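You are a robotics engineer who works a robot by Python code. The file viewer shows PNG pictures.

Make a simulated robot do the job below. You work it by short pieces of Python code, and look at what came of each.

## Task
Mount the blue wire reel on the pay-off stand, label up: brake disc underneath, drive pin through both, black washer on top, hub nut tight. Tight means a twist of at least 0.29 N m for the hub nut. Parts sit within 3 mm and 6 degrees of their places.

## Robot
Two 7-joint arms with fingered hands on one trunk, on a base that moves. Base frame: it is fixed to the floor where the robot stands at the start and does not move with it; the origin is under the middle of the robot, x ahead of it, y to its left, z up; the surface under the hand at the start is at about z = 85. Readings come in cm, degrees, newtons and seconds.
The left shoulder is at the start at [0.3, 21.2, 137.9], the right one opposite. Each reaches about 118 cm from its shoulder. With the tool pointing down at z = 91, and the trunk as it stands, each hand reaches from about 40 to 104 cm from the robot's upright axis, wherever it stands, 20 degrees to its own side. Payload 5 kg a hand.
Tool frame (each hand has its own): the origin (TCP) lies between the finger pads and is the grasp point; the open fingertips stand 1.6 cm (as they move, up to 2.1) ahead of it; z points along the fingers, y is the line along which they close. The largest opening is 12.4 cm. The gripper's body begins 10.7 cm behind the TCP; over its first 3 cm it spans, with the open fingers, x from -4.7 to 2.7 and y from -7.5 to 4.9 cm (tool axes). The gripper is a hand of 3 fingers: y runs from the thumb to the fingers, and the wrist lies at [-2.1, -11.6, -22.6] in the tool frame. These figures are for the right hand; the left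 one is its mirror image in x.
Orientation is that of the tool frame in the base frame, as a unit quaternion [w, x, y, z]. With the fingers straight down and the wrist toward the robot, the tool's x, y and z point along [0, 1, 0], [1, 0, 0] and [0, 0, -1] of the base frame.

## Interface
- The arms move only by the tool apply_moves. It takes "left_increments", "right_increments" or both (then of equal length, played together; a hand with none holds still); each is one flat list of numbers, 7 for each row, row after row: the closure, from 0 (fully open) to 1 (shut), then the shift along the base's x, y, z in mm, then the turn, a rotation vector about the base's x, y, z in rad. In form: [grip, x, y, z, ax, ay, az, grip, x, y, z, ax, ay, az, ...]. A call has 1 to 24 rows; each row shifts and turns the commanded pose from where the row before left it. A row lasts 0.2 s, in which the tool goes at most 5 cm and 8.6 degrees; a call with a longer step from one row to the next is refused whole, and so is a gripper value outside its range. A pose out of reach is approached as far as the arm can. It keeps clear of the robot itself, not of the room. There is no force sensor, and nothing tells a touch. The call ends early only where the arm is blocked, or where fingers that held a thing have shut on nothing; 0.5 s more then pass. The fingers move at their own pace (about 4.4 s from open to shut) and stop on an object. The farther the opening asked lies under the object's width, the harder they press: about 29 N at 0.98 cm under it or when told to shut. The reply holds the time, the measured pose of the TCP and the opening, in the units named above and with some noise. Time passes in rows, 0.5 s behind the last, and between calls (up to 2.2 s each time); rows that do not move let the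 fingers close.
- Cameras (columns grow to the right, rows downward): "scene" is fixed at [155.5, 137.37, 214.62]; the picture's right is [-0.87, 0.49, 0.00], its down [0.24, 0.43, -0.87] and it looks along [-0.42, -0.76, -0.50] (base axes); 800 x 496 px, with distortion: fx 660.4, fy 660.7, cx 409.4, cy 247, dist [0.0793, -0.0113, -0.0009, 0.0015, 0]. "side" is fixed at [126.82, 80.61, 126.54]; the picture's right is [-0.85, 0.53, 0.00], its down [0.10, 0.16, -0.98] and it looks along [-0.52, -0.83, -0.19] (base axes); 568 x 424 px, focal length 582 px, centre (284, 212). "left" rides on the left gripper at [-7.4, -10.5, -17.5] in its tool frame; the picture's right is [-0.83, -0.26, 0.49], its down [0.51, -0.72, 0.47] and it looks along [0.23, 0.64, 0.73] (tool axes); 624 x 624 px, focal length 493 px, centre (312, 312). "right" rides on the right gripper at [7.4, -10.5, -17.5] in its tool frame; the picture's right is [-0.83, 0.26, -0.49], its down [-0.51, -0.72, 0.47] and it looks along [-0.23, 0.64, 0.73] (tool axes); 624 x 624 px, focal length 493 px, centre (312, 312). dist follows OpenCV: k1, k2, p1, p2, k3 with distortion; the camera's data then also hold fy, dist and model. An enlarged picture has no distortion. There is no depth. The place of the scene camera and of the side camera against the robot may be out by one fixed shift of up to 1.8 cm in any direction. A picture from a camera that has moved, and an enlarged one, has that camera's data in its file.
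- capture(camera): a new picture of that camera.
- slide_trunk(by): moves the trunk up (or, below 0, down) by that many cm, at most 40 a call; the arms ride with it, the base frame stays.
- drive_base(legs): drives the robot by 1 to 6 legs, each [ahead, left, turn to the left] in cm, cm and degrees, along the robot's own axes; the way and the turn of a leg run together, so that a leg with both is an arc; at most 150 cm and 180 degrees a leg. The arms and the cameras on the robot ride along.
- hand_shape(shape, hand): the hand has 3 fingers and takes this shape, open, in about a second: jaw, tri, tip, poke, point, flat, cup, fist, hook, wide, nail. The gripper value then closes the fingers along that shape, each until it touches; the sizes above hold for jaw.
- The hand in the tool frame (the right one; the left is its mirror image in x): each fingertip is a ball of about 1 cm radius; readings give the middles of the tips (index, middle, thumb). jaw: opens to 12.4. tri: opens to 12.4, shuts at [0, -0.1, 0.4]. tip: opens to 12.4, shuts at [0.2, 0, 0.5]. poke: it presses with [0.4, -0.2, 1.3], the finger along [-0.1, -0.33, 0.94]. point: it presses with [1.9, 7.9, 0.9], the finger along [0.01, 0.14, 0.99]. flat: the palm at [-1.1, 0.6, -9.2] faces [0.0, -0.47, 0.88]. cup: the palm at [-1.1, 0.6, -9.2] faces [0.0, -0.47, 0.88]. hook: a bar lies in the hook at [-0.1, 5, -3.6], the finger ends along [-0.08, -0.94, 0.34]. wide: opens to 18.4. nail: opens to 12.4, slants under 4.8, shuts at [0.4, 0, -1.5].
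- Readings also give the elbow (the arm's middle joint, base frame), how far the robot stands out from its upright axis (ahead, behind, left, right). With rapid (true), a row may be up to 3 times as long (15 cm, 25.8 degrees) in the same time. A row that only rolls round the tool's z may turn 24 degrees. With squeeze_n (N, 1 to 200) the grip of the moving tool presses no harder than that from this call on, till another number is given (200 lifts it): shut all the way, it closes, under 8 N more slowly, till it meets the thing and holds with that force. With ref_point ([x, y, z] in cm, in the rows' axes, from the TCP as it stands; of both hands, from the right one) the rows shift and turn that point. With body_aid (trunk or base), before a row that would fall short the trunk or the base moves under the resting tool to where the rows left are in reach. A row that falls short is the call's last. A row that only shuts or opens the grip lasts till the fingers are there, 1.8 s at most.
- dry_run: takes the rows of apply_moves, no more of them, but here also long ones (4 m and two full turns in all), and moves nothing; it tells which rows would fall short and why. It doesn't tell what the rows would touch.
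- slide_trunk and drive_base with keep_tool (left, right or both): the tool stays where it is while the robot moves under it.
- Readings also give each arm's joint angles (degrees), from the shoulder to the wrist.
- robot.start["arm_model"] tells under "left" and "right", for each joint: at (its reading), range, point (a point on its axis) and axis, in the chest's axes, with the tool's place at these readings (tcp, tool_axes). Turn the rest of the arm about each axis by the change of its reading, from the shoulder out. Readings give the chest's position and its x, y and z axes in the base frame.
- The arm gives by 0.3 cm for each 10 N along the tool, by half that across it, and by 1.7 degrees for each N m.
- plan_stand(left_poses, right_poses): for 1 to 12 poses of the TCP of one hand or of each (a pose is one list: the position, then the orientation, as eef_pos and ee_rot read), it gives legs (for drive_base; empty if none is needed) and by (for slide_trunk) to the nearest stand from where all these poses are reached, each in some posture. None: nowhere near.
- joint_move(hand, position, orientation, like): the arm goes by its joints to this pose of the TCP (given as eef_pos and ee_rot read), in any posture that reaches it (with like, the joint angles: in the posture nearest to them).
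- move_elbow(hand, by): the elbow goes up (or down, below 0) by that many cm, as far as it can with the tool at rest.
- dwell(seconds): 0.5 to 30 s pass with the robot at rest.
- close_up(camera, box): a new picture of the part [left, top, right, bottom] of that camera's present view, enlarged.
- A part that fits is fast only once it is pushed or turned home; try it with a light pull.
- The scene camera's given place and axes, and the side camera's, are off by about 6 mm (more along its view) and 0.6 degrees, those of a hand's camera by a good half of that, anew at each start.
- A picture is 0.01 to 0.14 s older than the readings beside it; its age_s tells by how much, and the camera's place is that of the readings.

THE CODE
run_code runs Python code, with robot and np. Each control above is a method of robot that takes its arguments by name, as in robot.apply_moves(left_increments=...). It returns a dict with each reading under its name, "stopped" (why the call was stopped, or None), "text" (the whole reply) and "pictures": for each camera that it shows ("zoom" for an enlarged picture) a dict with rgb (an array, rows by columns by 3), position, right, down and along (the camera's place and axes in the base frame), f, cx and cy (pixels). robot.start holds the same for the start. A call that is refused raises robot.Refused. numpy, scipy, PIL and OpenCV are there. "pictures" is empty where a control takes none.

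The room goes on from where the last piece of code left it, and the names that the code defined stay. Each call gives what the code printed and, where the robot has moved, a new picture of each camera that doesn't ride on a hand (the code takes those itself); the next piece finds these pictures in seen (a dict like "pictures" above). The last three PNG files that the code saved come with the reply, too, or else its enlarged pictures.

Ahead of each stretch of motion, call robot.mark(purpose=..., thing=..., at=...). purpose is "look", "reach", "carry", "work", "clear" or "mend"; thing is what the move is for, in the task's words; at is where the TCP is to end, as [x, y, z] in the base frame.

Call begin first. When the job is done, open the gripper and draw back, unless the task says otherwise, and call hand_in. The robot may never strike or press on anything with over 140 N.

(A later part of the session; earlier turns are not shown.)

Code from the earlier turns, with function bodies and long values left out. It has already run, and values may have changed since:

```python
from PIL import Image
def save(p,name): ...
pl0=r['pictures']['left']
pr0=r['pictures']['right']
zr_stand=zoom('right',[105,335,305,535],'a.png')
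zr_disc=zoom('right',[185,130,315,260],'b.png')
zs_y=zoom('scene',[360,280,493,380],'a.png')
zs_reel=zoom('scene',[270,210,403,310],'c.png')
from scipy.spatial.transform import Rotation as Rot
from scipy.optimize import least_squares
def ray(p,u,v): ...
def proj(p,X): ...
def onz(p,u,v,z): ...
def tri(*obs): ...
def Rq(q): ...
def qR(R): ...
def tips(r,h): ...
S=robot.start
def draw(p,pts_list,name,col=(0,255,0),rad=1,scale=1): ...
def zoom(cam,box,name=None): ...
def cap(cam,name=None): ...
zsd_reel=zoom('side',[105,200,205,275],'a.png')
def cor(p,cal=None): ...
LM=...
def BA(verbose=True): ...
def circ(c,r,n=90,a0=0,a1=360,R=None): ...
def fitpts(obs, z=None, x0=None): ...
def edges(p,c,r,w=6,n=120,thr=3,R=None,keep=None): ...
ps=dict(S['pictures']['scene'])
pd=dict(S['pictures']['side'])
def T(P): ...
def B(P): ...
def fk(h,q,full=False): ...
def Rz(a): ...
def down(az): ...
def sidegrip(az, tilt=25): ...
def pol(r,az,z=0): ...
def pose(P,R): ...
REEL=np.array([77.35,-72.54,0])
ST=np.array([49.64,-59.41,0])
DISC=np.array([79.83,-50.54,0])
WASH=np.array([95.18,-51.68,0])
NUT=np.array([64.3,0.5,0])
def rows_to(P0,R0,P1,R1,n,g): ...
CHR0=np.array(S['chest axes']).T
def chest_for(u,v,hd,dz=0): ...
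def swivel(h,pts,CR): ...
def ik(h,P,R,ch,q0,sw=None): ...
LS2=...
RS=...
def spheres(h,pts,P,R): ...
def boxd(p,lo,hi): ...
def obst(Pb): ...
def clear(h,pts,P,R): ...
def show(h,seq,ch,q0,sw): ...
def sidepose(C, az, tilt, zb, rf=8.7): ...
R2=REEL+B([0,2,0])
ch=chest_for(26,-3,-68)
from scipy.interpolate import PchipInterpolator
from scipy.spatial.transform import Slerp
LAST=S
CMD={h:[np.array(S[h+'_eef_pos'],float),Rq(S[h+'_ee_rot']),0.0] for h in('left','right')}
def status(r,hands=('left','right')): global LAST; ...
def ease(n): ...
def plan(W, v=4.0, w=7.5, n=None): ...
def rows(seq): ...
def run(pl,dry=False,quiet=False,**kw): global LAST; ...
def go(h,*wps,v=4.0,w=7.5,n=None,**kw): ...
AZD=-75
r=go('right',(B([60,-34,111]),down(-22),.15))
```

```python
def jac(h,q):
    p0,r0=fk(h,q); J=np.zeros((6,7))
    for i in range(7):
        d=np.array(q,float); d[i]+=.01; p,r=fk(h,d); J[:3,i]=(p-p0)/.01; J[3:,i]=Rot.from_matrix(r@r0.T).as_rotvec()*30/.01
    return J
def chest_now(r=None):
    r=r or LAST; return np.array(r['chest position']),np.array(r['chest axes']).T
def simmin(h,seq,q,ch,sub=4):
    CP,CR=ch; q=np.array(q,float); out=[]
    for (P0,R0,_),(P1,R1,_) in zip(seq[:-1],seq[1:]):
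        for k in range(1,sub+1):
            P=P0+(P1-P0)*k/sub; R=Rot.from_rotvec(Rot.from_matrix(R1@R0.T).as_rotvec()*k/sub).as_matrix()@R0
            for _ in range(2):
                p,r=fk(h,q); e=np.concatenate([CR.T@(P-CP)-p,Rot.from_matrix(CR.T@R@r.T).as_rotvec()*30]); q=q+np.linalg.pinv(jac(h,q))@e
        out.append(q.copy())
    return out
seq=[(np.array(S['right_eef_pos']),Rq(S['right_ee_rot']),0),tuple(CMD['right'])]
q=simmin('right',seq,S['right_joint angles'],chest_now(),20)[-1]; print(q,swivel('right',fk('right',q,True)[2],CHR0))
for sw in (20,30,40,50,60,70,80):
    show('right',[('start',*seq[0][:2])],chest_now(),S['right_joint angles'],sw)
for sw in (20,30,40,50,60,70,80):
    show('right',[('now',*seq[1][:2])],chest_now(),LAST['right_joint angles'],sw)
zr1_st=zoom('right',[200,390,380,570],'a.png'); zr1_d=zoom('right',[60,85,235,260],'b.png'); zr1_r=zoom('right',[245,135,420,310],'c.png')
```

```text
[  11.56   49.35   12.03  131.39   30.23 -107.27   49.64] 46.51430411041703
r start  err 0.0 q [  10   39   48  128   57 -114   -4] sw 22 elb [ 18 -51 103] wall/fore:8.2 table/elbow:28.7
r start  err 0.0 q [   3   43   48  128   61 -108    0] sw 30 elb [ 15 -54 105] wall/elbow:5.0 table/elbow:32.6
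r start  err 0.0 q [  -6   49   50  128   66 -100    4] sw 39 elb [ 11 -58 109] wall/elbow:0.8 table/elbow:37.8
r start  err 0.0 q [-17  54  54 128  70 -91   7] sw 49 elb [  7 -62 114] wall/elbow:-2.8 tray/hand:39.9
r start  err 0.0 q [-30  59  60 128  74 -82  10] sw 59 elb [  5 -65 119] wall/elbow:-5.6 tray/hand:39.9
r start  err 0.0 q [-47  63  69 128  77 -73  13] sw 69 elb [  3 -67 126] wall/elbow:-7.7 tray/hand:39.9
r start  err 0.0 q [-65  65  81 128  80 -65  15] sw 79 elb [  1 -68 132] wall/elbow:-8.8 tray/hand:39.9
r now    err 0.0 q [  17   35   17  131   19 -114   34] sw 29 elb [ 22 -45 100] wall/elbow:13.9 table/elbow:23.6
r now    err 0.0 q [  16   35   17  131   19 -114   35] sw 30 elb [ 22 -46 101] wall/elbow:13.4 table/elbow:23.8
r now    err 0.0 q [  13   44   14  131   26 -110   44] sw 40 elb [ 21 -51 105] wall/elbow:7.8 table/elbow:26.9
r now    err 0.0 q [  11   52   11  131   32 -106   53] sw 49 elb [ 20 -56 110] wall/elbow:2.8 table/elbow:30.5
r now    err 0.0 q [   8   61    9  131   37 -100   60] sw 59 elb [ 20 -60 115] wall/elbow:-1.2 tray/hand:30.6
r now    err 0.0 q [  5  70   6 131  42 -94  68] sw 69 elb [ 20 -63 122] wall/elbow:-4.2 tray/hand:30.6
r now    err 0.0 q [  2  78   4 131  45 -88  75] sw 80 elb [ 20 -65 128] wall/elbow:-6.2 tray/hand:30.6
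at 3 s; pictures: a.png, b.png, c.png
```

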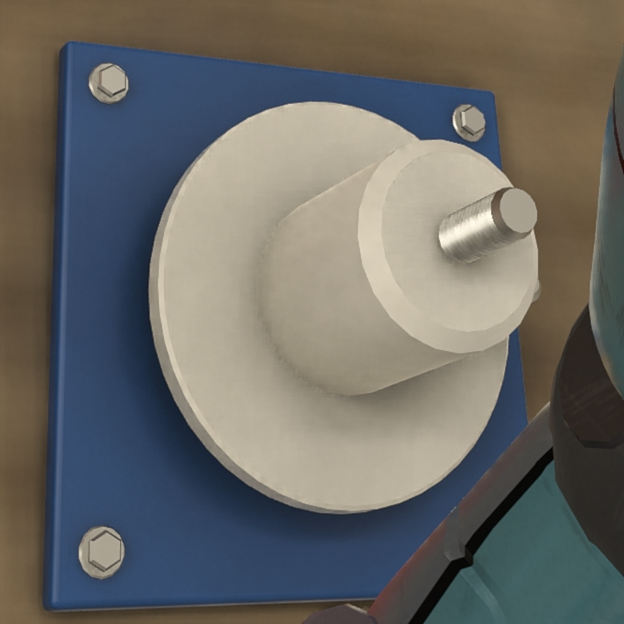

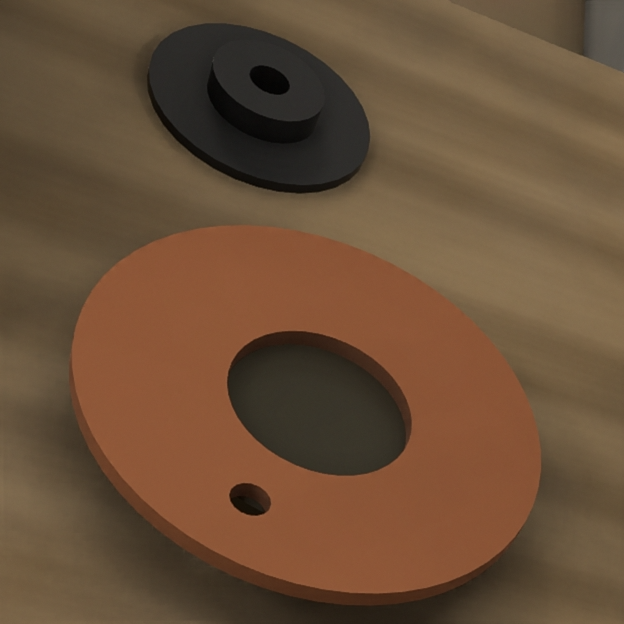

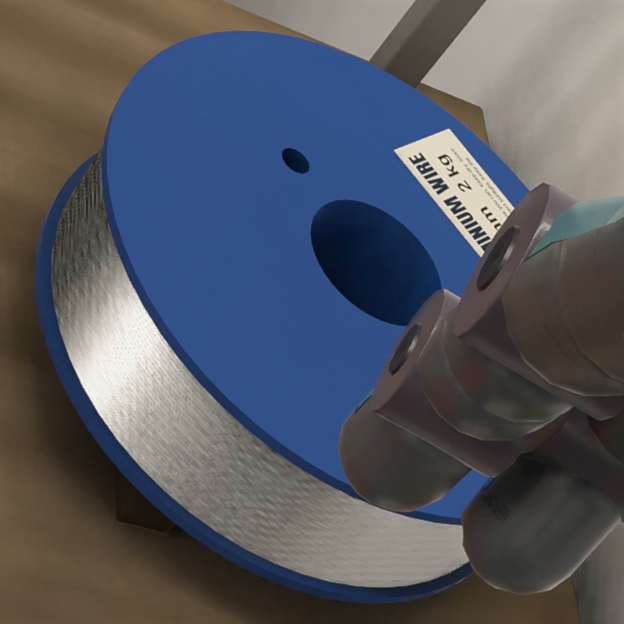

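```python
LM['stud'].append((zr1_st,518.5,211)); LM['b1'].append((zr1_st,112.5,80)); LM['b2'].append((zr1_st,106,551)); LM['b3'].append((zr1_st,473.5,120.5))
LM['dpin'].append((zr1_d,250.3,499)); LM['whole']=[(zr_disc,472,142),(zs_reel,205.5,396.5),(zr1_d,269.5,80)]
LM['rpin']=[(zs_reel,282,149.7),(zr1_r,295.5,160.5)]
PT=BA()
def simshow(h,pl,every=2):
    ch=chest_now(); Q=simmin(h,pl[h],LAST[h+'_joint angles'],ch,2)
    for i,q in enumerate(Q):
        if i%every==every-1 or i==len(Q)-1:
            pc=fk(h,q,True)[2]; pts=pc@ch[1].T+ch[0]; P,R,_=pl[h][i+1]
            print(i,np.round(T(P)),np.round(q),'sw',round(swivel(h,pc,ch[1])),np.round(T(pts[3])),clear(h,pts,P,R))
simshow('right',plan({'right':[(B([78,-29,105]),down(-35),.15),(DISC+[0,0,95],down(AZD),.15),(DISC+[0,0,88],down(AZD),.15),(DISC+[0,0,95],down(AZD),.15),(B([75,-33,100]),down(10),.15),(ST+[0,0,99],down(34),.15),(ST+[0,0,88],down(34),.15)]}))
```

```text
stud [ 49.47 -59.57  96.42] [0.02 0.04 0.08 0.04]
b1 [ 56.56 -55.41  86.09] [0.   0.   0.   0.01]
b2 [ 45.27 -52.5   86.1 ] [0.02 0.03 0.03 0.01]
b3 [ 53.64 -66.68  86.08] [0.01 0.02 0.02 0.02]
b4 [ 42.34 -63.73  86.17] [0.03 0.03]
dpin [ 76.04 -48.31  88.32] [0.03 0.01 0.01 0.02]
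tip [ 79.05 -17.06  89.48] [0.01 0.01 0.01 0.02]
tip2 [ 80.81 -10.25  89.49] [0.01 0.02 0.03]
nozzle [72.27  0.8  91.34] [0. 0.]
reelc [ 77.15 -72.9   93.26] [0.01 0.01]
whole [ 95.04 -52.02  86.29] [0.03 0.02 0.05]
rpin [ 81.15 -71.06  93.24] [0.01 0.01]
fix side [-0.07 -0.01]
fix side [ 0.09 -0.04]
fix side [-0.01  0.04]
fix side [-0.11  0.  ]
fix scene [-0.06  0.05]
fix scene [0.03 0.01]
{'scene': array([ 0.18,  0.78,  0.39,  0.33, -0.07, -0.12]), 'side': array([-0.3 ,  0.73,  0.63, -0.37,  0.19,  0.28]), 'left': array([ 0.17, -0.01, -0.11, -0.03,  0.22, -0.11]), 'right': array([-0.17,  0.07, -0.31, -0.24,  0.01,  0.02])} [-0.03 -0.14 -0.8 ]
1 [ 65. -33. 110.] [  19.   53.    1.  125.   30. -104.   57.] sw 52 [ 24. -55. 111.] wall/elbow:3.7 table/elbow:28.4
3 [ 72. -30. 108.] [  30.   48.  -10.  113.   23. -104.   58.] sw 49 [ 30. -50. 110.] wall/elbow:8.5 table/elbow:23.7
5 [ 79. -29. 105.] [  38.   43.  -16.  102.   16. -102.   61.] sw 45 [ 34. -46. 109.] wall/elbow:13.2 table/elbow:20.7
7 [ 84. -29. 102.] [  45.   36.  -20.   88.    7. -104.   70.] sw 41 [ 38. -40. 109.] poster/hand:18.4 table/elbow:18.6
9 [ 89. -29.  98.] [  51.   30.  -22.   72.   -0. -104.   79.] sw 37 [ 42. -34. 110.] poster/cam:11.1 table/elbow:18.3
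11 [ 90. -29.  91.] [  51.   26.  -22.   61.   -4. -100.   88.] sw 35 [ 43. -31. 109.] poster/cam:5.3 table/hand:13.8
13 [ 90. -29.  93.] [  52.   26.  -22.   62.   -3. -101.   87.] sw 35 [ 43. -31. 110.] poster/cam:6.0 table/hand:15.4
15 [ 90. -29.  96.] [  51.   30.  -22.   70.    0. -101.   79.] sw 37 [ 42. -34. 110.] poster/cam:10.1 table/elbow:18.1
17 [ 88. -30.  98.] [ 46.  35. -21.  79.   6. -96.  68.] sw 41 [ 39. -39. 109.] poster/hand:15.2 table/elbow:18.4
19 [ 86. -30.  99.] [ 41.  40. -20.  87.  14. -90.  58.] sw 45 [ 36. -43. 109.] wall/elbow:15.7 poster/hand:17.1
21 [ 83. -31.  99.] [ 36.  46. -17.  94.  24. -84.  47.] sw 50 [ 33. -48. 110.] wall/elbow:10.9 poster/hand:19.6
23 [ 79. -32. 100.] [ 29.  52. -14. 100.  35. -77.  36.] sw 55 [ 29. -53. 111.] wall/elbow:6.2 tray/hand:20.1
25 [ 75. -33. 100.] [ 22.  58. -10. 104.  48. -69.  22.] sw 62 [ 25. -57. 114.] wall/elbow:1.9 tray/hand:19.6
27 [ 68. -39. 100.] [  0.  69.   5. 107.  63. -57.   9.] sw 75 [ 18. -63. 121.] wall/elbow:-4.3 tray/hand:20.0
29 [ 63. -45.  99.] [-21.  67.  26. 107.  78. -57. -15.] sw 76 [ 12. -65. 121.] wall/elbow:-5.8 tray/hand:21.6
31 [ 63. -45.  94.] [-19.  65.  20. 103.  79. -52. -20.] sw 78 [ 11. -64. 120.] wall/elbow:-5.3 table/hand:16.7
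33 [ 63. -45.  88.] [-16.  63.  13.  99.  77. -48. -23.] sw 79 [ 12. -63. 117.] wall/elbow:-4.3 table/hand:10.8
at 3 s; pictures: none, as the robot has not moved
```

```python
DISC=np.array([79.7,-50.8,0])
r=go('right',(B([78,-29,105]),down(-35),.15),(DISC+[0,0,97],down(AZD),.15))
pr2=cap('right','a.png')
```

```text
t 5.6 stopped None base [-0.07, 0.2, 0.1] chest [-1.58, 0.04, 138.23]
right T [ 89.69 -29.65  97.14] err [-0.11 -0.09  0.14] [ 0.11  0.   -0.24] w 15.59 tips [[0.88, 8.69, -0.61], [-1.61, 8.81, -0.5], [-0.07, -8.88, -0.84]]
   q [53.4, 26.9, -20.5, 65.6, -3.8, -105.6, 84.7] sw 34 elb [ 43.34 -31.69 110.41] poster/cam:8.3 table/elbow:18.6
at 6 s; pictures: scene, side, a.png
```

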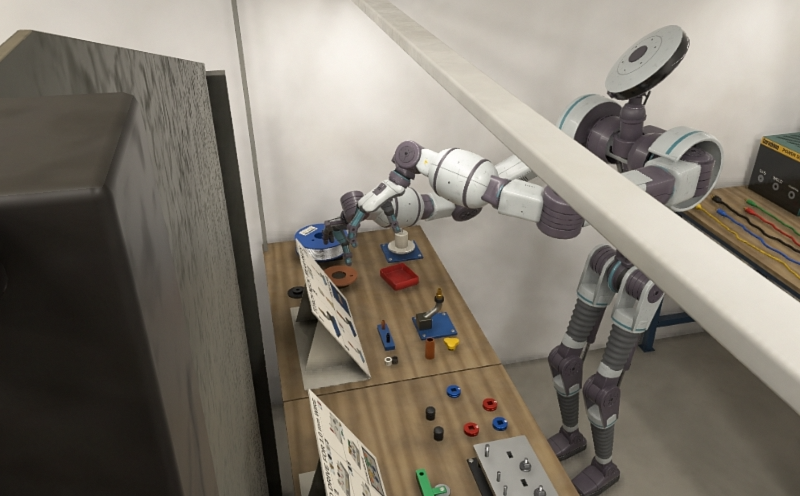

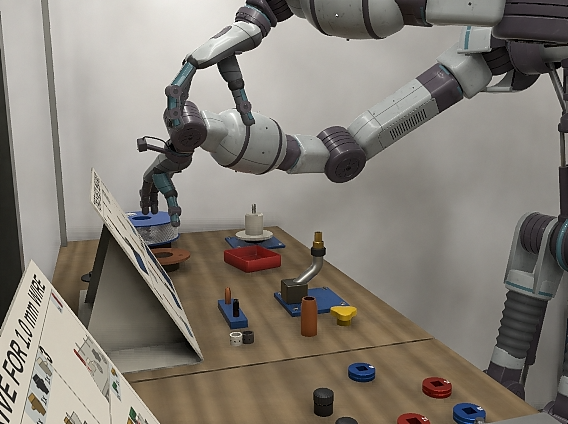

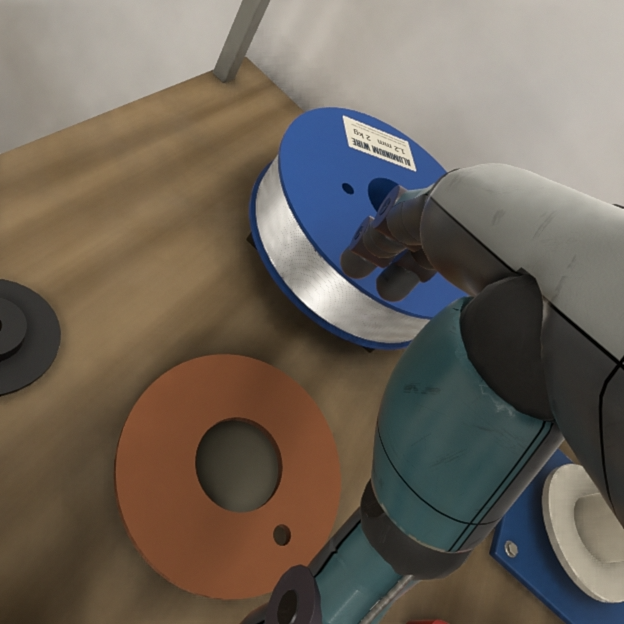

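```python
zr2_d=zoom('right',[100,345,360,605],'a.png'); zr2_r=zoom('right',[320,100,430,210],'b.png'); zr2_b=zoom('right',[470,500,574,604],'c.png')
print(pr2['position'],zr2_d['position'],zr2_r['position'],zr2_b['position'])
print(np.array([pr2['along'],zr2_d['along'],zr2_r['along'],zr2_b['along']])*100)
```

```text
[ 86.76 -40.38 114.53] [ 86.76 -40.38 114.53] [ 86.76 -40.38 114.53] [ 86.76 -40.38 114.53]
[[-22.73 -64.04 -73.36]
 [-22.73 -64.04 -73.36]
 [-22.73 -64.04 -73.36]
 [-22.73 -64.04 -73.36]]
at 6 s; pictures: a.png, b.png, c.png
```

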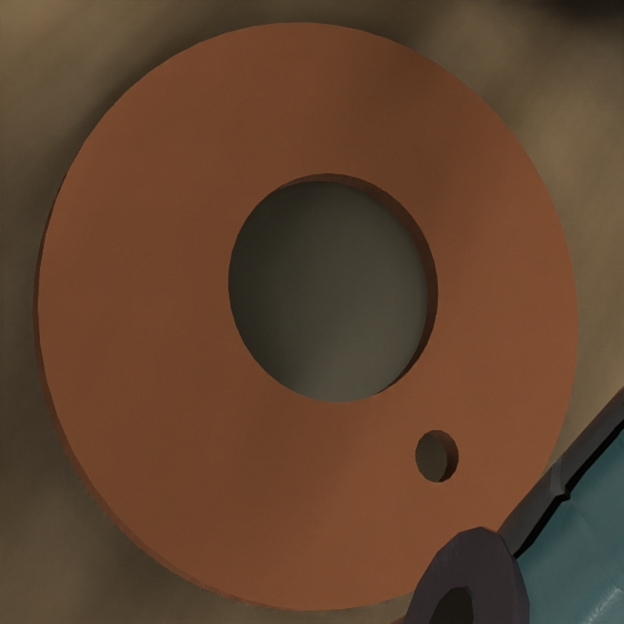

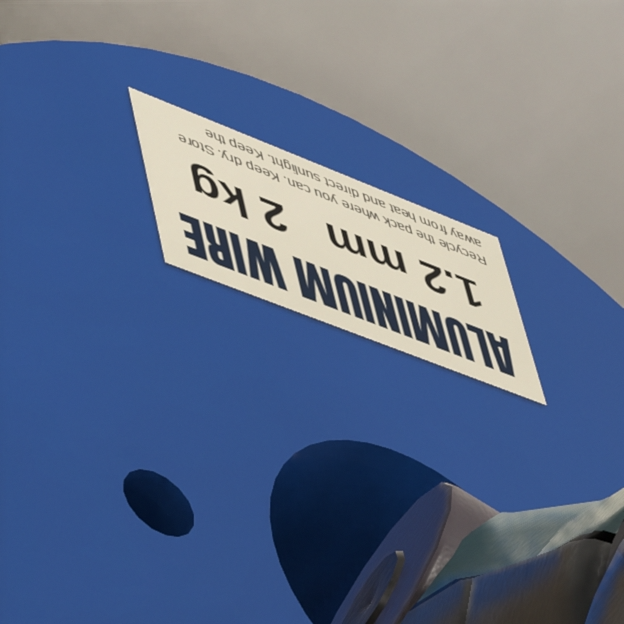

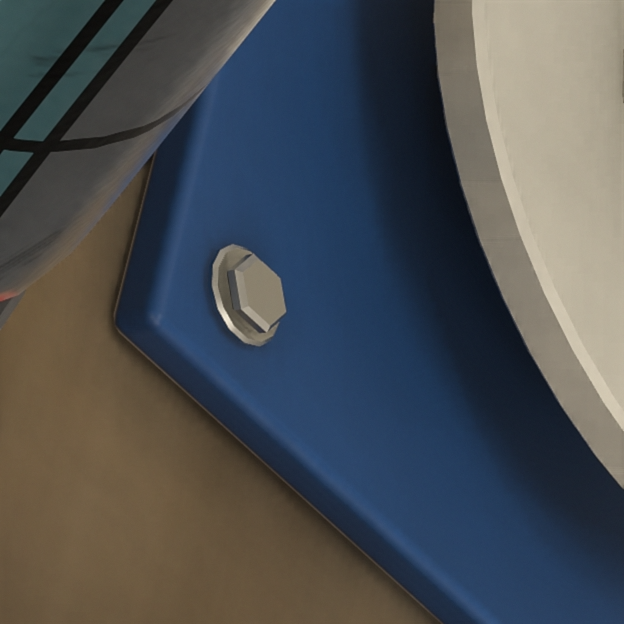

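```python
LM['dpin'].append((zr2_d,437,456)); LM['rpin'].append((zr2_r,158.7,502.7)); LM['b1'].append((zr2_b,260.5,292))
LM['lab1']=[(zr2_r,165,262),(zr1_r,394.5,151),(zs_reel,243.5,127)]
LM['lab2']=[(zr2_r,128.5,87),(zr1_r,448,129),(zs_reel,209,112.5)]
LM['lab3']=[(zr2_r,546.5,405),(zs_reel,305,92),(zsd_reel,191.5,79)]
PT=BA()
def fitauto(pics,c,r,w=5,z=None,keeps=None,it=2,thr=4):
    x=[c[0],c[1],r,c[2]]
    for _ in range(it):
        obs=[(p,edges(p,[x[0],x[1],x[3]],x[2],w=w,thr=thr,keep=(keeps[i] if keeps else None))) for i,p in enumerate(pics)]
        y,e=fitpts(obs,z=z,x0=x); x=list(y)+([z] if z is not None else []); w=max(2.5,w/2)
    return np.array(x),e,[len(o[1]) for o in obs]
d_in=fitpts([(zr_disc,[(221,325),(275,279),(391,378),(338,426)]),(zr1_d,[(227,380),(293,331),(411.5,425),(345,476)]),(zr2_d,[(228.5,282),(328,173),(438,294),(338,402)])],x0=[79.7,-50.5,2.6,88.3]);print(d_in)
x=d_in[0]; print(fitauto([zr_disc,zr1_d,zr2_d],[x[0],x[1],x[3]],6.6,w=4))
sp=fitpts([(zr_stand,[(342,222),(425,309),(497,235),(415,150)]),(zr1_st,[(358.5,235),(435,140),(465,352.5),(538,262)])],x0=[49.6,-59.4,2.3,94]);print('spindle',sp)
print('spindle top face',fitpts([(zr_stand,[(360,218),(428,291),(492,228)]),(zr1_st,[(382,230),(470,331.5),(445,151)])],x0=[49.6,-59.4,2.2,94]))
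print('flange',fitpts([(zr_stand,[(340,134),(199,280),(355,444),(502,300)]),(zr1_st,[(315,101.5),(159,290),(350,512)]),(zr2_b,[(473,20),(500,200),(600,405)])],x0=[49.6,-59.4,5,88]))
for z in (89.8,90,90.2,90.4):
    P=onz(cor(zr_stand),487,353,z); d=P[:2]-sp[0][:2]; print(z,P,np.hypot(*d),np.degrees(np.arctan2(d[1],d[0])))
P=onz(cor(zr_stand),462,368,87.85); d=P[:2]-sp[0][:2]; print('foot',P,np.hypot(*d),np.degrees(np.arctan2(d[1],d[0])))
Image.fromarray(zr_stand['rgb'][320:400,430:510]).resize((800,800),Image.BICUBIC).save('a.png')
draw(cor(pr2),[tips(LAST,'right')],'b.png',scale=2,rad=2)
```

```text
stud [ 49.59 -59.44  96.54] [0.05 0.04 0.07 0.04]
b1 [ 56.62 -55.28  86.25] [0.04 0.02 0.01 0.08 0.05]
b2 [ 45.37 -52.42  86.25] [0.04 0.04 0.03 0.09]
b3 [ 53.74 -66.54  86.24] [0.03 0.02 0.03 0.05]
b4 [ 42.44 -63.61  86.31] [0.02 0.02]
dpin [ 76.03 -48.18  88.43] [0.06 0.   0.02 0.08 0.05]
tip [ 78.95 -17.06  89.55] [0.05 0.   0.03 0.04]
tip2 [ 80.72 -10.27  89.58] [0.01 0.03 0.03]
nozzle [72.18  0.7  91.41] [0.01 0.01]
reelc [ 77.17 -72.67  93.37] [0.01 0.02]
whole [ 94.95 -51.87  86.4 ] [0.05 0.03 0.07]
rpin [ 81.17 -70.81  93.37] [0.03 0.04 0.02]
lab1 [ 82.38 -75.61  93.36] [0.02 0.05 0.03]
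lab2 [ 83.93 -78.79  93.43] [0.04 0.01 0.06]
lab3 [ 76.08 -78.65  93.36] [0.05 0.05 0.01]
fix side [-0.16 -0.05]
fix side [ 0.06 -0.07]
fix side [0.04 0.07]
fix side [-0.01  0.05]
fix scene [-0.13  0.04]
fix scene [0.01 0.01]
{'scene': array([ 0.32,  0.91,  1.13,  0.37, -0.11, -0.2 ]), 'side': array([-0.14,  0.8 ,  1.06, -0.31,  0.12,  0.23]), 'left': array([ 0.17,  0.03, -0.13, -0.06,  0.24, -0.09]), 'right': array([-0.27, -0.14, -0.27, -0.29,  0.04, -0.13])} [-0.35 -0.42 -1.06]
(array([ 79.72, -50.69,   2.61,  88.41]), np.float64(0.036100962946232114))
(array([ 79.72, -50.69,   6.61,  88.38]), np.float64(0.028611714601120632), [120, 63, 107])
spindle (array([ 49.6 , -59.47,   2.49,  93.52]), np.float64(0.03242198601041841))
spindle top face (array([ 49.61, -59.43,   2.11,  93.98]), np.float64(0.02091126721402771))
flange (array([ 49.62, -59.48,   5.19,  87.95]), np.float64(0.05382720939014652))
89.8 [ 48.67 -63.92  89.8 ] 4.544819836550181 -101.89137177366464
90 [ 48.58 -63.85  90.  ] 4.50255879490801 -103.17375889853926
90.2 [ 48.49 -63.79  90.2 ] 4.46259535776426 -104.47977839542077
90.4 [ 48.4  -63.73  90.4 ] 4.424991776637229 -105.80869557357791
foot [ 48.67 -63.9   87.85] 4.523418915147522 -101.85761504355672
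at 6 s; pictures: a.png, b.png
```

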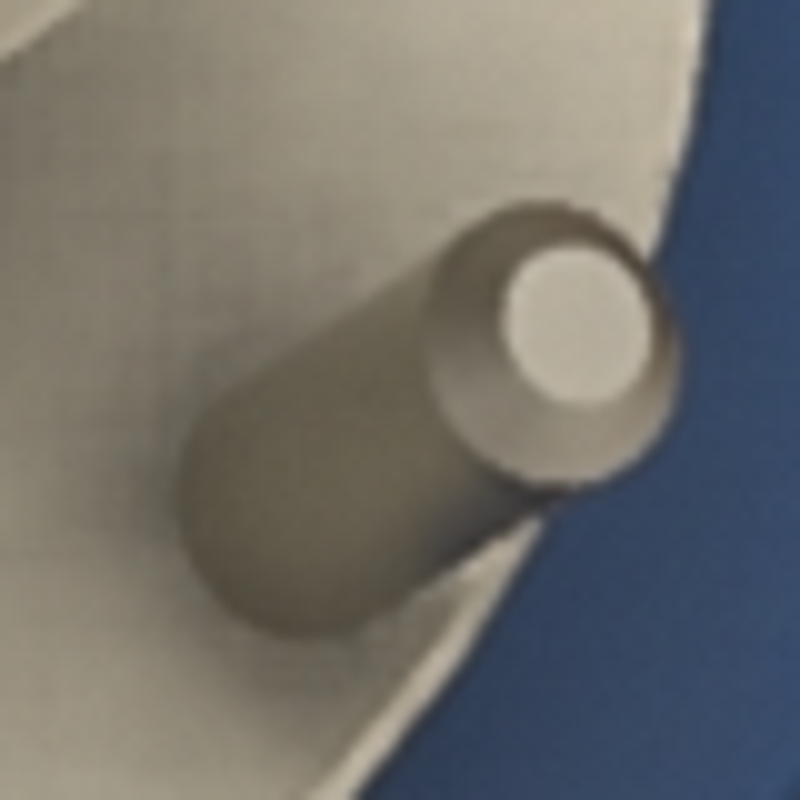

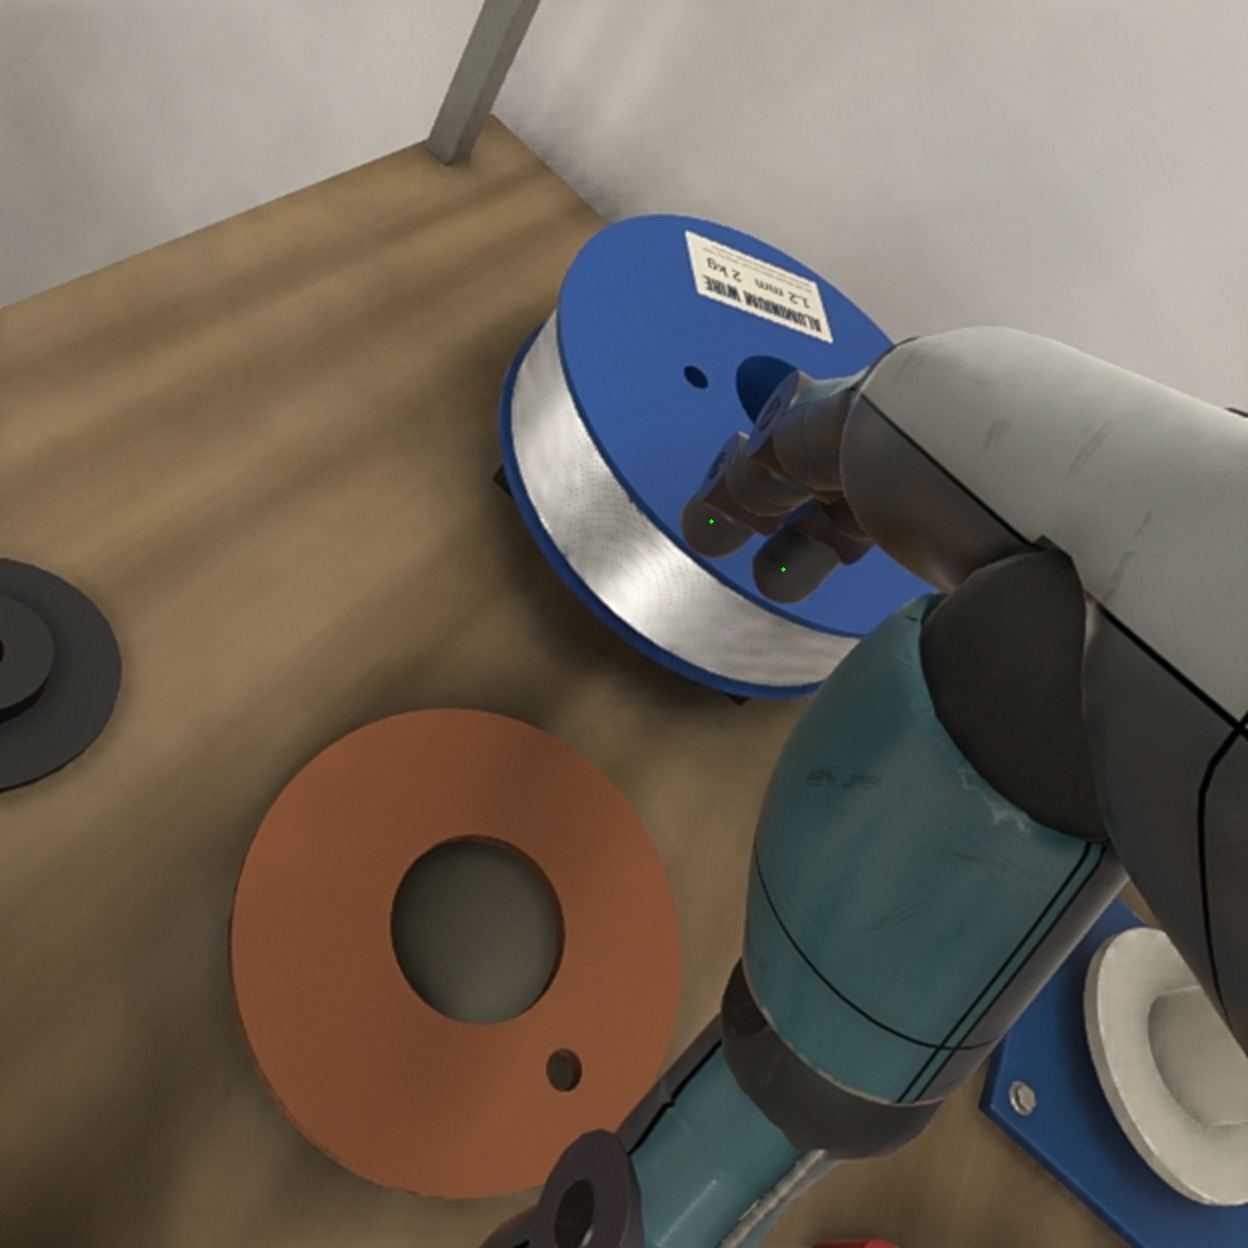

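```python
ST=np.array([49.6,-59.46,0]); DISC=np.array([79.72,-50.69,0]); REEL=np.array([77.17,-72.67,0]); WASH=np.array([94.95,-51.87,0])
f=lambda x: np.concatenate([proj(cor(zr_stand),[x[0],x[1],87.95])[0]-[460.8,370],proj(cor(zr_stand),x)[0]-[487.7,352.3]])
s=least_squares(f,[48.5,-63.8,90.2]); d=s.x[:2]-ST[:2]; print(s.x,s.fun,np.hypot(*d),np.degrees(np.arctan2(d[1],d[0])))
d=PT['dpin'][:2]-DISC[:2]; print(np.hypot(*d),np.degrees(np.arctan2(d[1],d[0])))
R=down(AZD); P=DISC+[0,0,88.1]-R@[-.17,-.05,0]
r=go('right',(P,R,.19),v=2.5)
za=zoom('side',[120,215,215,286],'a.png'); pr3=cap('right','b.png')
```

```text
[ 48.56 -63.84  90.11] [-0.17 -0.28  0.17  0.27] 4.503723231548302 -103.38707638917622
4.460905287579639 145.74160810320862
t 7.0 stopped None base [-0.07, 0.2, 0.1] chest [-1.57, 0.03, 138.22]
right T [ 89.91 -29.44  88.07] err [-0.04 -0.   -0.03] [ 0.11  0.   -0.13] w 14.78 tips [[0.78, 8.36, -0.26], [-1.62, 8.42, -0.24], [-0.06, -8.47, -0.44]]
   q [50.9, 24.8, -21.6, 58.2, -4.6, -97.0, 88.5] sw 35 elb [ 42.32 -30.59 108.8 ] poster/cam:3.8 table/hand:10.9
at 7 s; pictures: scene, side, a.png, b.png
```

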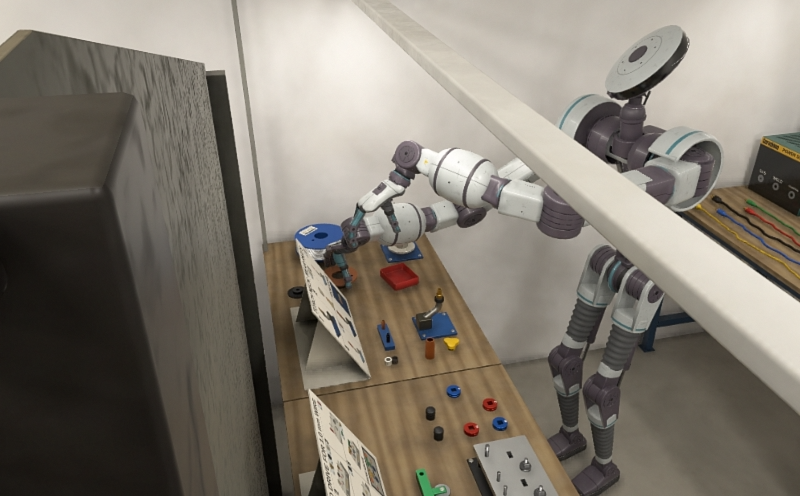

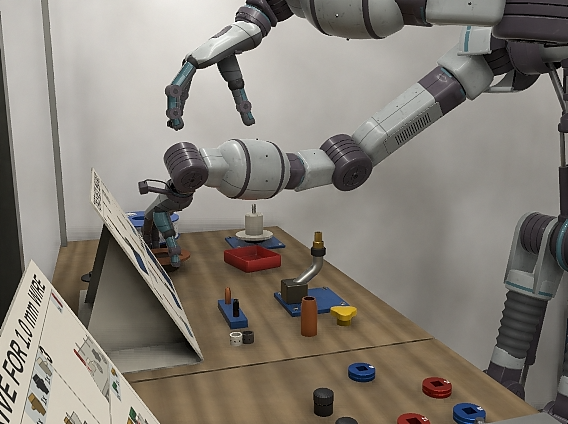

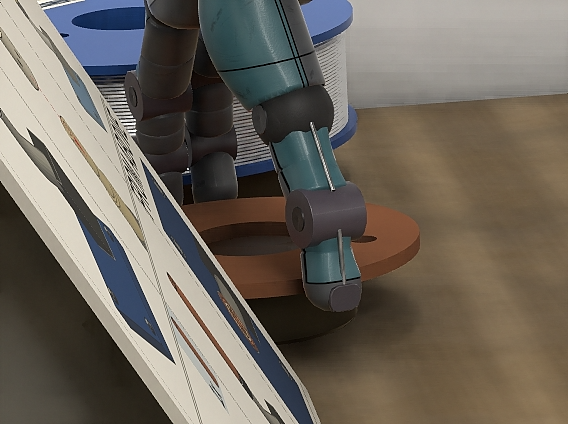

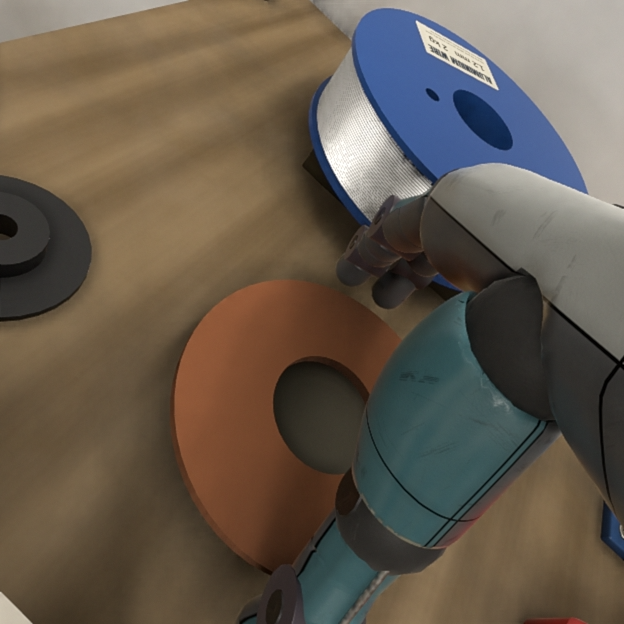

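```python
def grip(g,n=1,**kw):
    # g: {hand: closure}
    return run({h:[tuple(CMD[h])]+[(CMD[h][0],CMD[h][1],x)]*n for h,x in g.items()},**kw)
zr3_w=zoom('right',[0,170,156,326]); zr3_r=zoom('right',[390,10,546,166],'c.png')
r=grip({'right':1.0},squeeze_n=14)
pr4=cap('right','b.png'); zr4=zoom('right',[160,260,480,580])
G_disc=(np.array(r['right_eef_pos']),Rq(r['right_ee_rot']))
draw(cor(zr4),[circ(DISC+[0,0,88.39],6.6),circ(DISC+[0,0,88.39],2.6),tips(r,'right')],'a.png',scale=1.5)
print(tips(r,'right'))
```

```text
t 8.9 stopped None base [-0.07, 0.2, 0.1] chest [-1.62, 0.05, 138.22]
right T [ 89.93 -29.43  88.17] err [-0.02  0.01  0.07] [ 0.12 -0.11 -0.13] w 12.68 tips [[0.91, 7.15, 0.37], [-1.61, 6.87, 0.55], [-0.1, -7.7, 0.05]]
   q [50.9, 24.9, -21.4, 58.3, -4.5, -97.1, 88.5] sw 34 elb [ 42.19 -30.16 108.61] poster/cam:3.9 table/hand:11.0
[[ 80.85 -57.87  87.79]
 [ 78.33 -57.61  87.6 ]
 [ 79.69 -43.03  88.14]]
at 9 s; pictures: scene, side, c.png, b.png, a.png
```

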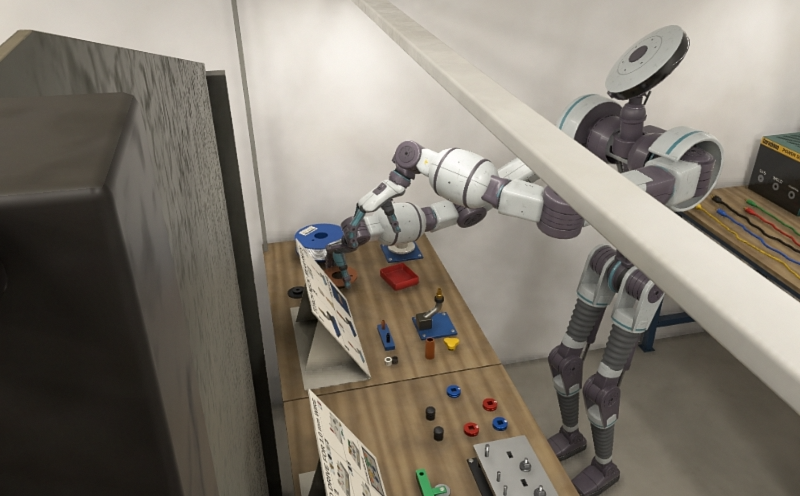

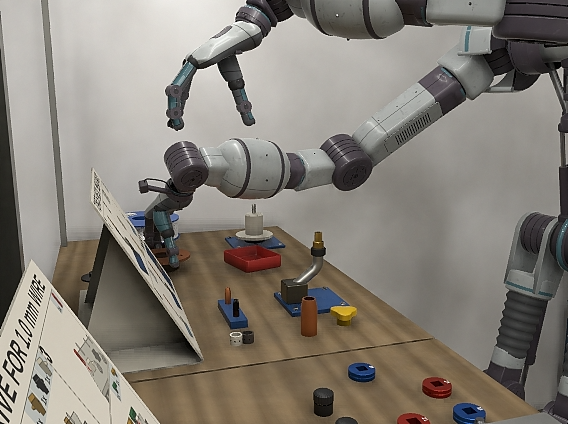

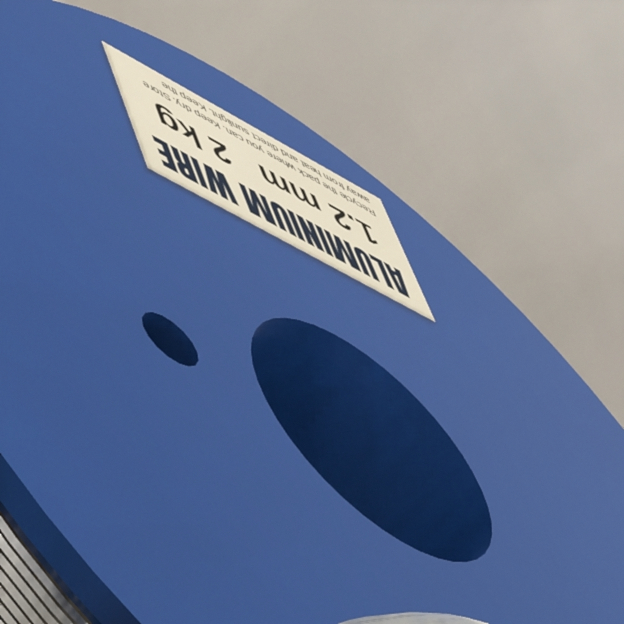

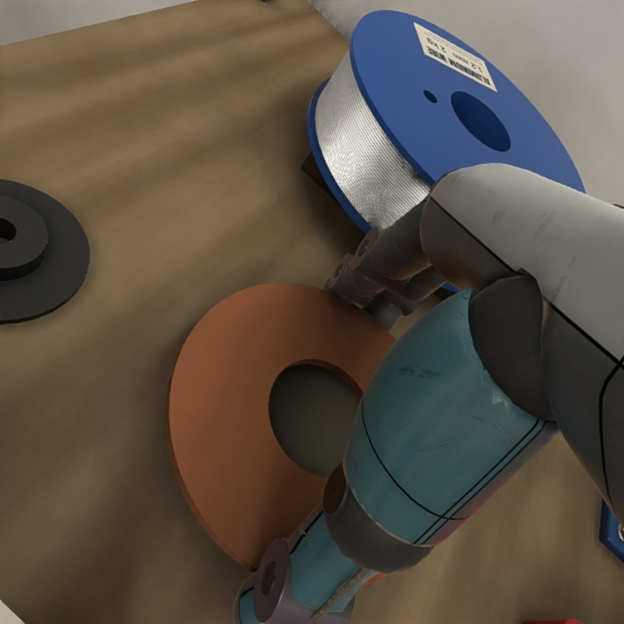

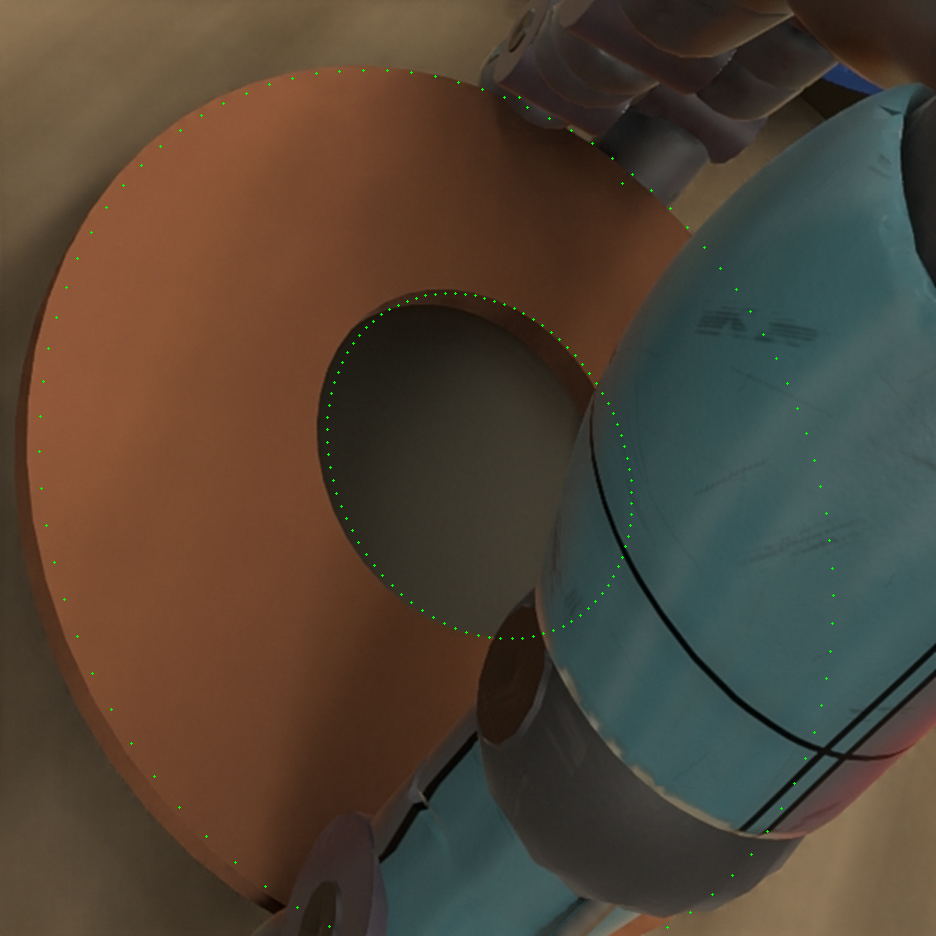

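```python
def cdist(q,C,uv):
    uv=np.array(uv,float).reshape(-1,2); n=len(C)
    i=np.argmin(((C[None]-uv[:,None])**2).sum(2),1); t=C[(i+1)%n]-C[i-1]; t/=np.linalg.norm(t,axis=1)[:,None]; e=uv-C[i]
    return t[:,0]*e[:,1]-t[:,1]*e[:,0]
def Rt(a,b): return Rot.from_rotvec(np.radians([a,b,0])).as_matrix()
def fitbody(obs,x0,tiltprior=None):
    # obs: (pic, radius, dz, uv list); x: centre(3), tilt about x,y in degrees
    def res(x):
        R=Rt(x[3],x[4]); out=[]
        for p,r,dz,uv in obs:
            if len(uv)==0: continue
            q=cor(p); C=proj(q,circ(x[:3]+R[:,2]*dz,r,720,R=R)); out+=list(cdist(q,C,uv)/p['f']*np.linalg.norm(x[:3]-q['position']))
        if tiltprior: out+=list(x[3:5]*tiltprior)
        return np.array(out)
    def jc(x):
        f0=res(x); return np.stack([(res(x+np.eye(5)[i]*1e-3)-f0)/1e-3 for i in range(5)],1)
    s=least_squares(res,np.array(x0,float),jac=jc,loss='cauchy',f_scale=0.03)
    return s.x,np.median(np.abs(s.fun))
def fitbody_auto(spec,x0,ws=(10,4,2.5),**kw):
    x=np.array(x0,float)
    for w in ws:
        R=Rt(x[3],x[4]); obs=[(p,r,dz,edges(p,x[:3]+R[:,2]*dz,r,w=w,R=R,keep=k,thr=3)) for p,r,dz,k in spec]
        x,e=fitbody(obs,x,**kw)
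    return x,e,[len(o[3]) for o in obs]
def drawbody(p,x,circs,name,scale=1.5,extra=[]):
    R=Rt(x[3],x[4]); draw(cor(p),[circ(x[:3]+R[:,2]*dz,r,R=R) for r,dz in circs]+extra,name,scale=scale)
k=1/1.5
x,e=fitbody([(zr4,6.6,0,np.array([(27,440),(350,66),(680,222),(150,145),(100,712)])*k),(zr4,2.6,0,np.array([(317,428),(445,289),(500,638),(590,378)])*k),(zr4,6.6,-.6,np.array([(15,450),(200,862)])*k)],[79.8,-50.7,88.4,0,0]); print(x,e)
kout=lambda u,v:(u<310 and v<540 and (u<140 or v<300)) or (440<u<455 and v<170)
kin=lambda u,v:u<345 or (u<390 and v<260)
xd,e,n=fitbody_auto([(zr4,6.6,0,kout),(zr4,2.6,0,kin)],x,ws=(3,2.5)); print(xd,e,n)
drawbody(zr4,xd,[(6.6,0),(2.6,0),(6.6,-.6)],'a.png')
zb=zoom('side',[120,215,215,286]); drawbody(zb,xd,[(6.6,0),(2.6,0),(6.6,-.6)],'b.png',2,[PT['dpin']])
```

```text
[ 79.86 -50.65  88.41  -0.3    0.29] 0.00993300870813299
[ 79.87 -50.65  88.41  -0.18   0.26] 0.005175618376293943 [48, 77]
at 9 s; pictures: a.png, b.png
```

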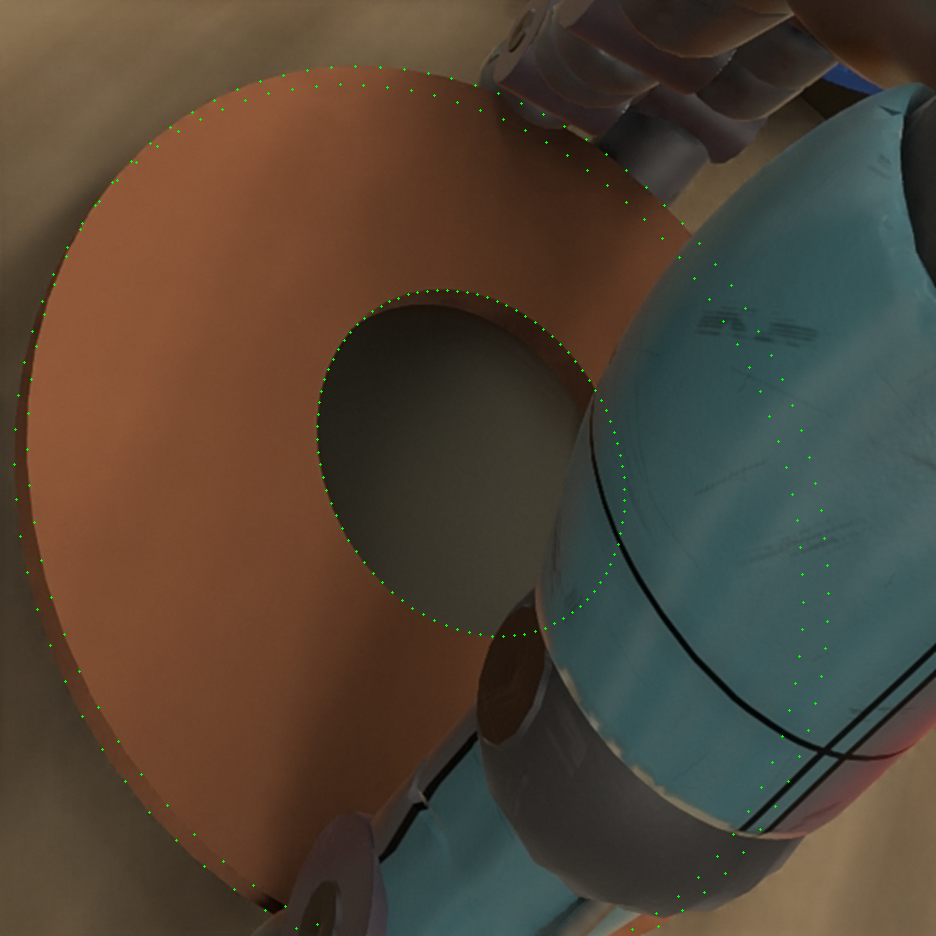

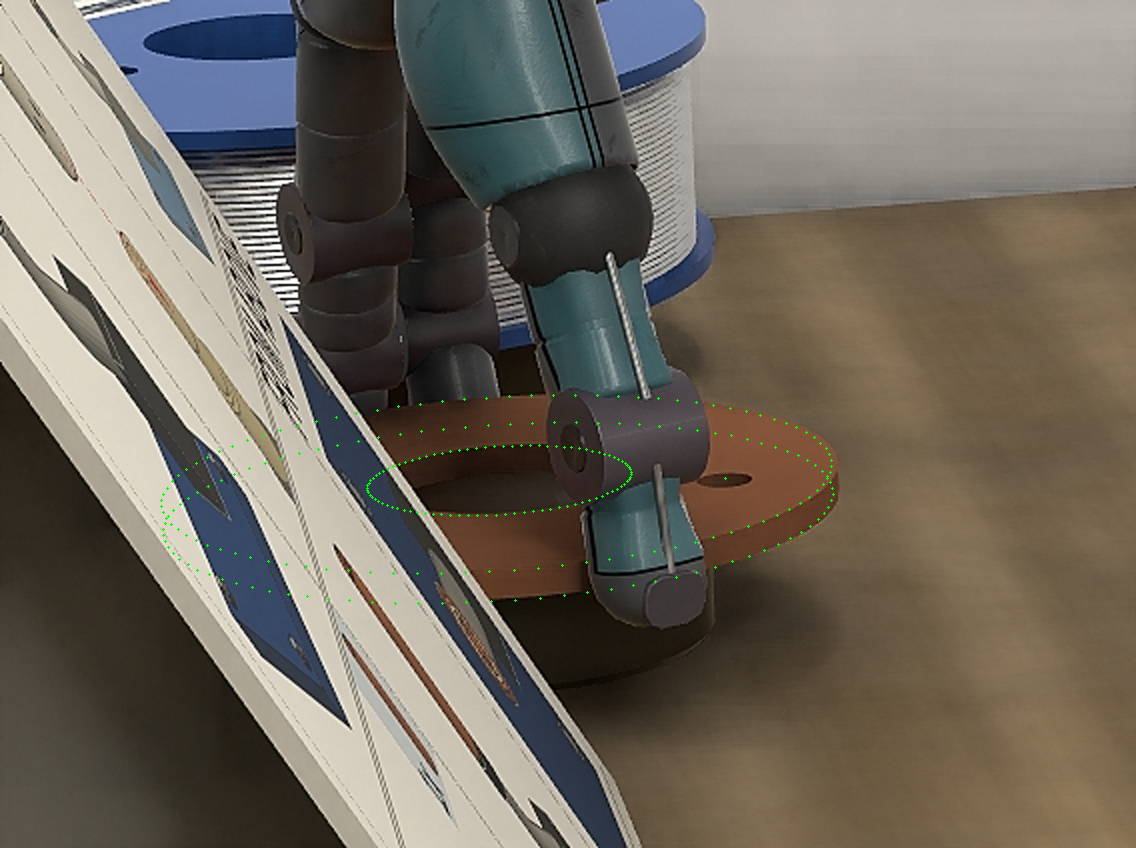

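```python
robot.mark(purpose='carry',thing='brake disc',at=[49.6,-59.5,88.3])
P0=CMD['right'][0]
pl=plan({'right':[(P0+[0,0,2.5],down(AZD),1),(B([86.5,-30,96]),down(-55),1),(B([80,-32,99]),down(-8),1)]},v=3,w=7.5)
simshow('right',pl,3)
r=run(pl)
pr5=cap('right','a.png')
```

```text
2 [ 89. -30.  94.] [ 49.  29. -21.  69.  -1. -99.  80.] sw 37 [ 41. -34. 109.] poster/cam:9.2 table/hand:16.3
5 [ 85. -30.  97.] [ 41.  37. -19.  86.   9. -95.  65.] sw 43 [ 36. -42. 108.] poster/hand:17.4 wall/elbow:17.4
8 [ 82. -31.  99.] [ 34.  45. -16.  95.  22. -85.  50.] sw 49 [ 32. -48. 109.] wall/elbow:11.2 tray/hand:19.8
11 [ 80. -32.  99.] [ 30.  50. -14.  98.  32. -77.  37.] sw 54 [ 30. -51. 111.] wall/elbow:7.5 tray/hand:19.6
t 11.9 stopped None base [-0.07, 0.2, 0.1] chest [-1.62, 0.02, 138.25]
right T [ 79.95 -32.13  99.05] err [-0.08 -0.11  0.05] [ 0.1   0.06 -0.13] w 12.58 tips [[0.84, 7.06, 0.4], [-1.55, 6.82, 0.56], [-0.1, -7.7, 0.05]]
   q [30.6, 50.3, -14.6, 97.8, 32.5, -77.5, 37.5] sw 54 elb [ 29.97 -51.66 110.72] wall/elbow:7.4 tray/hand:19.6
at 12 s; pictures: scene, side, a.png
```

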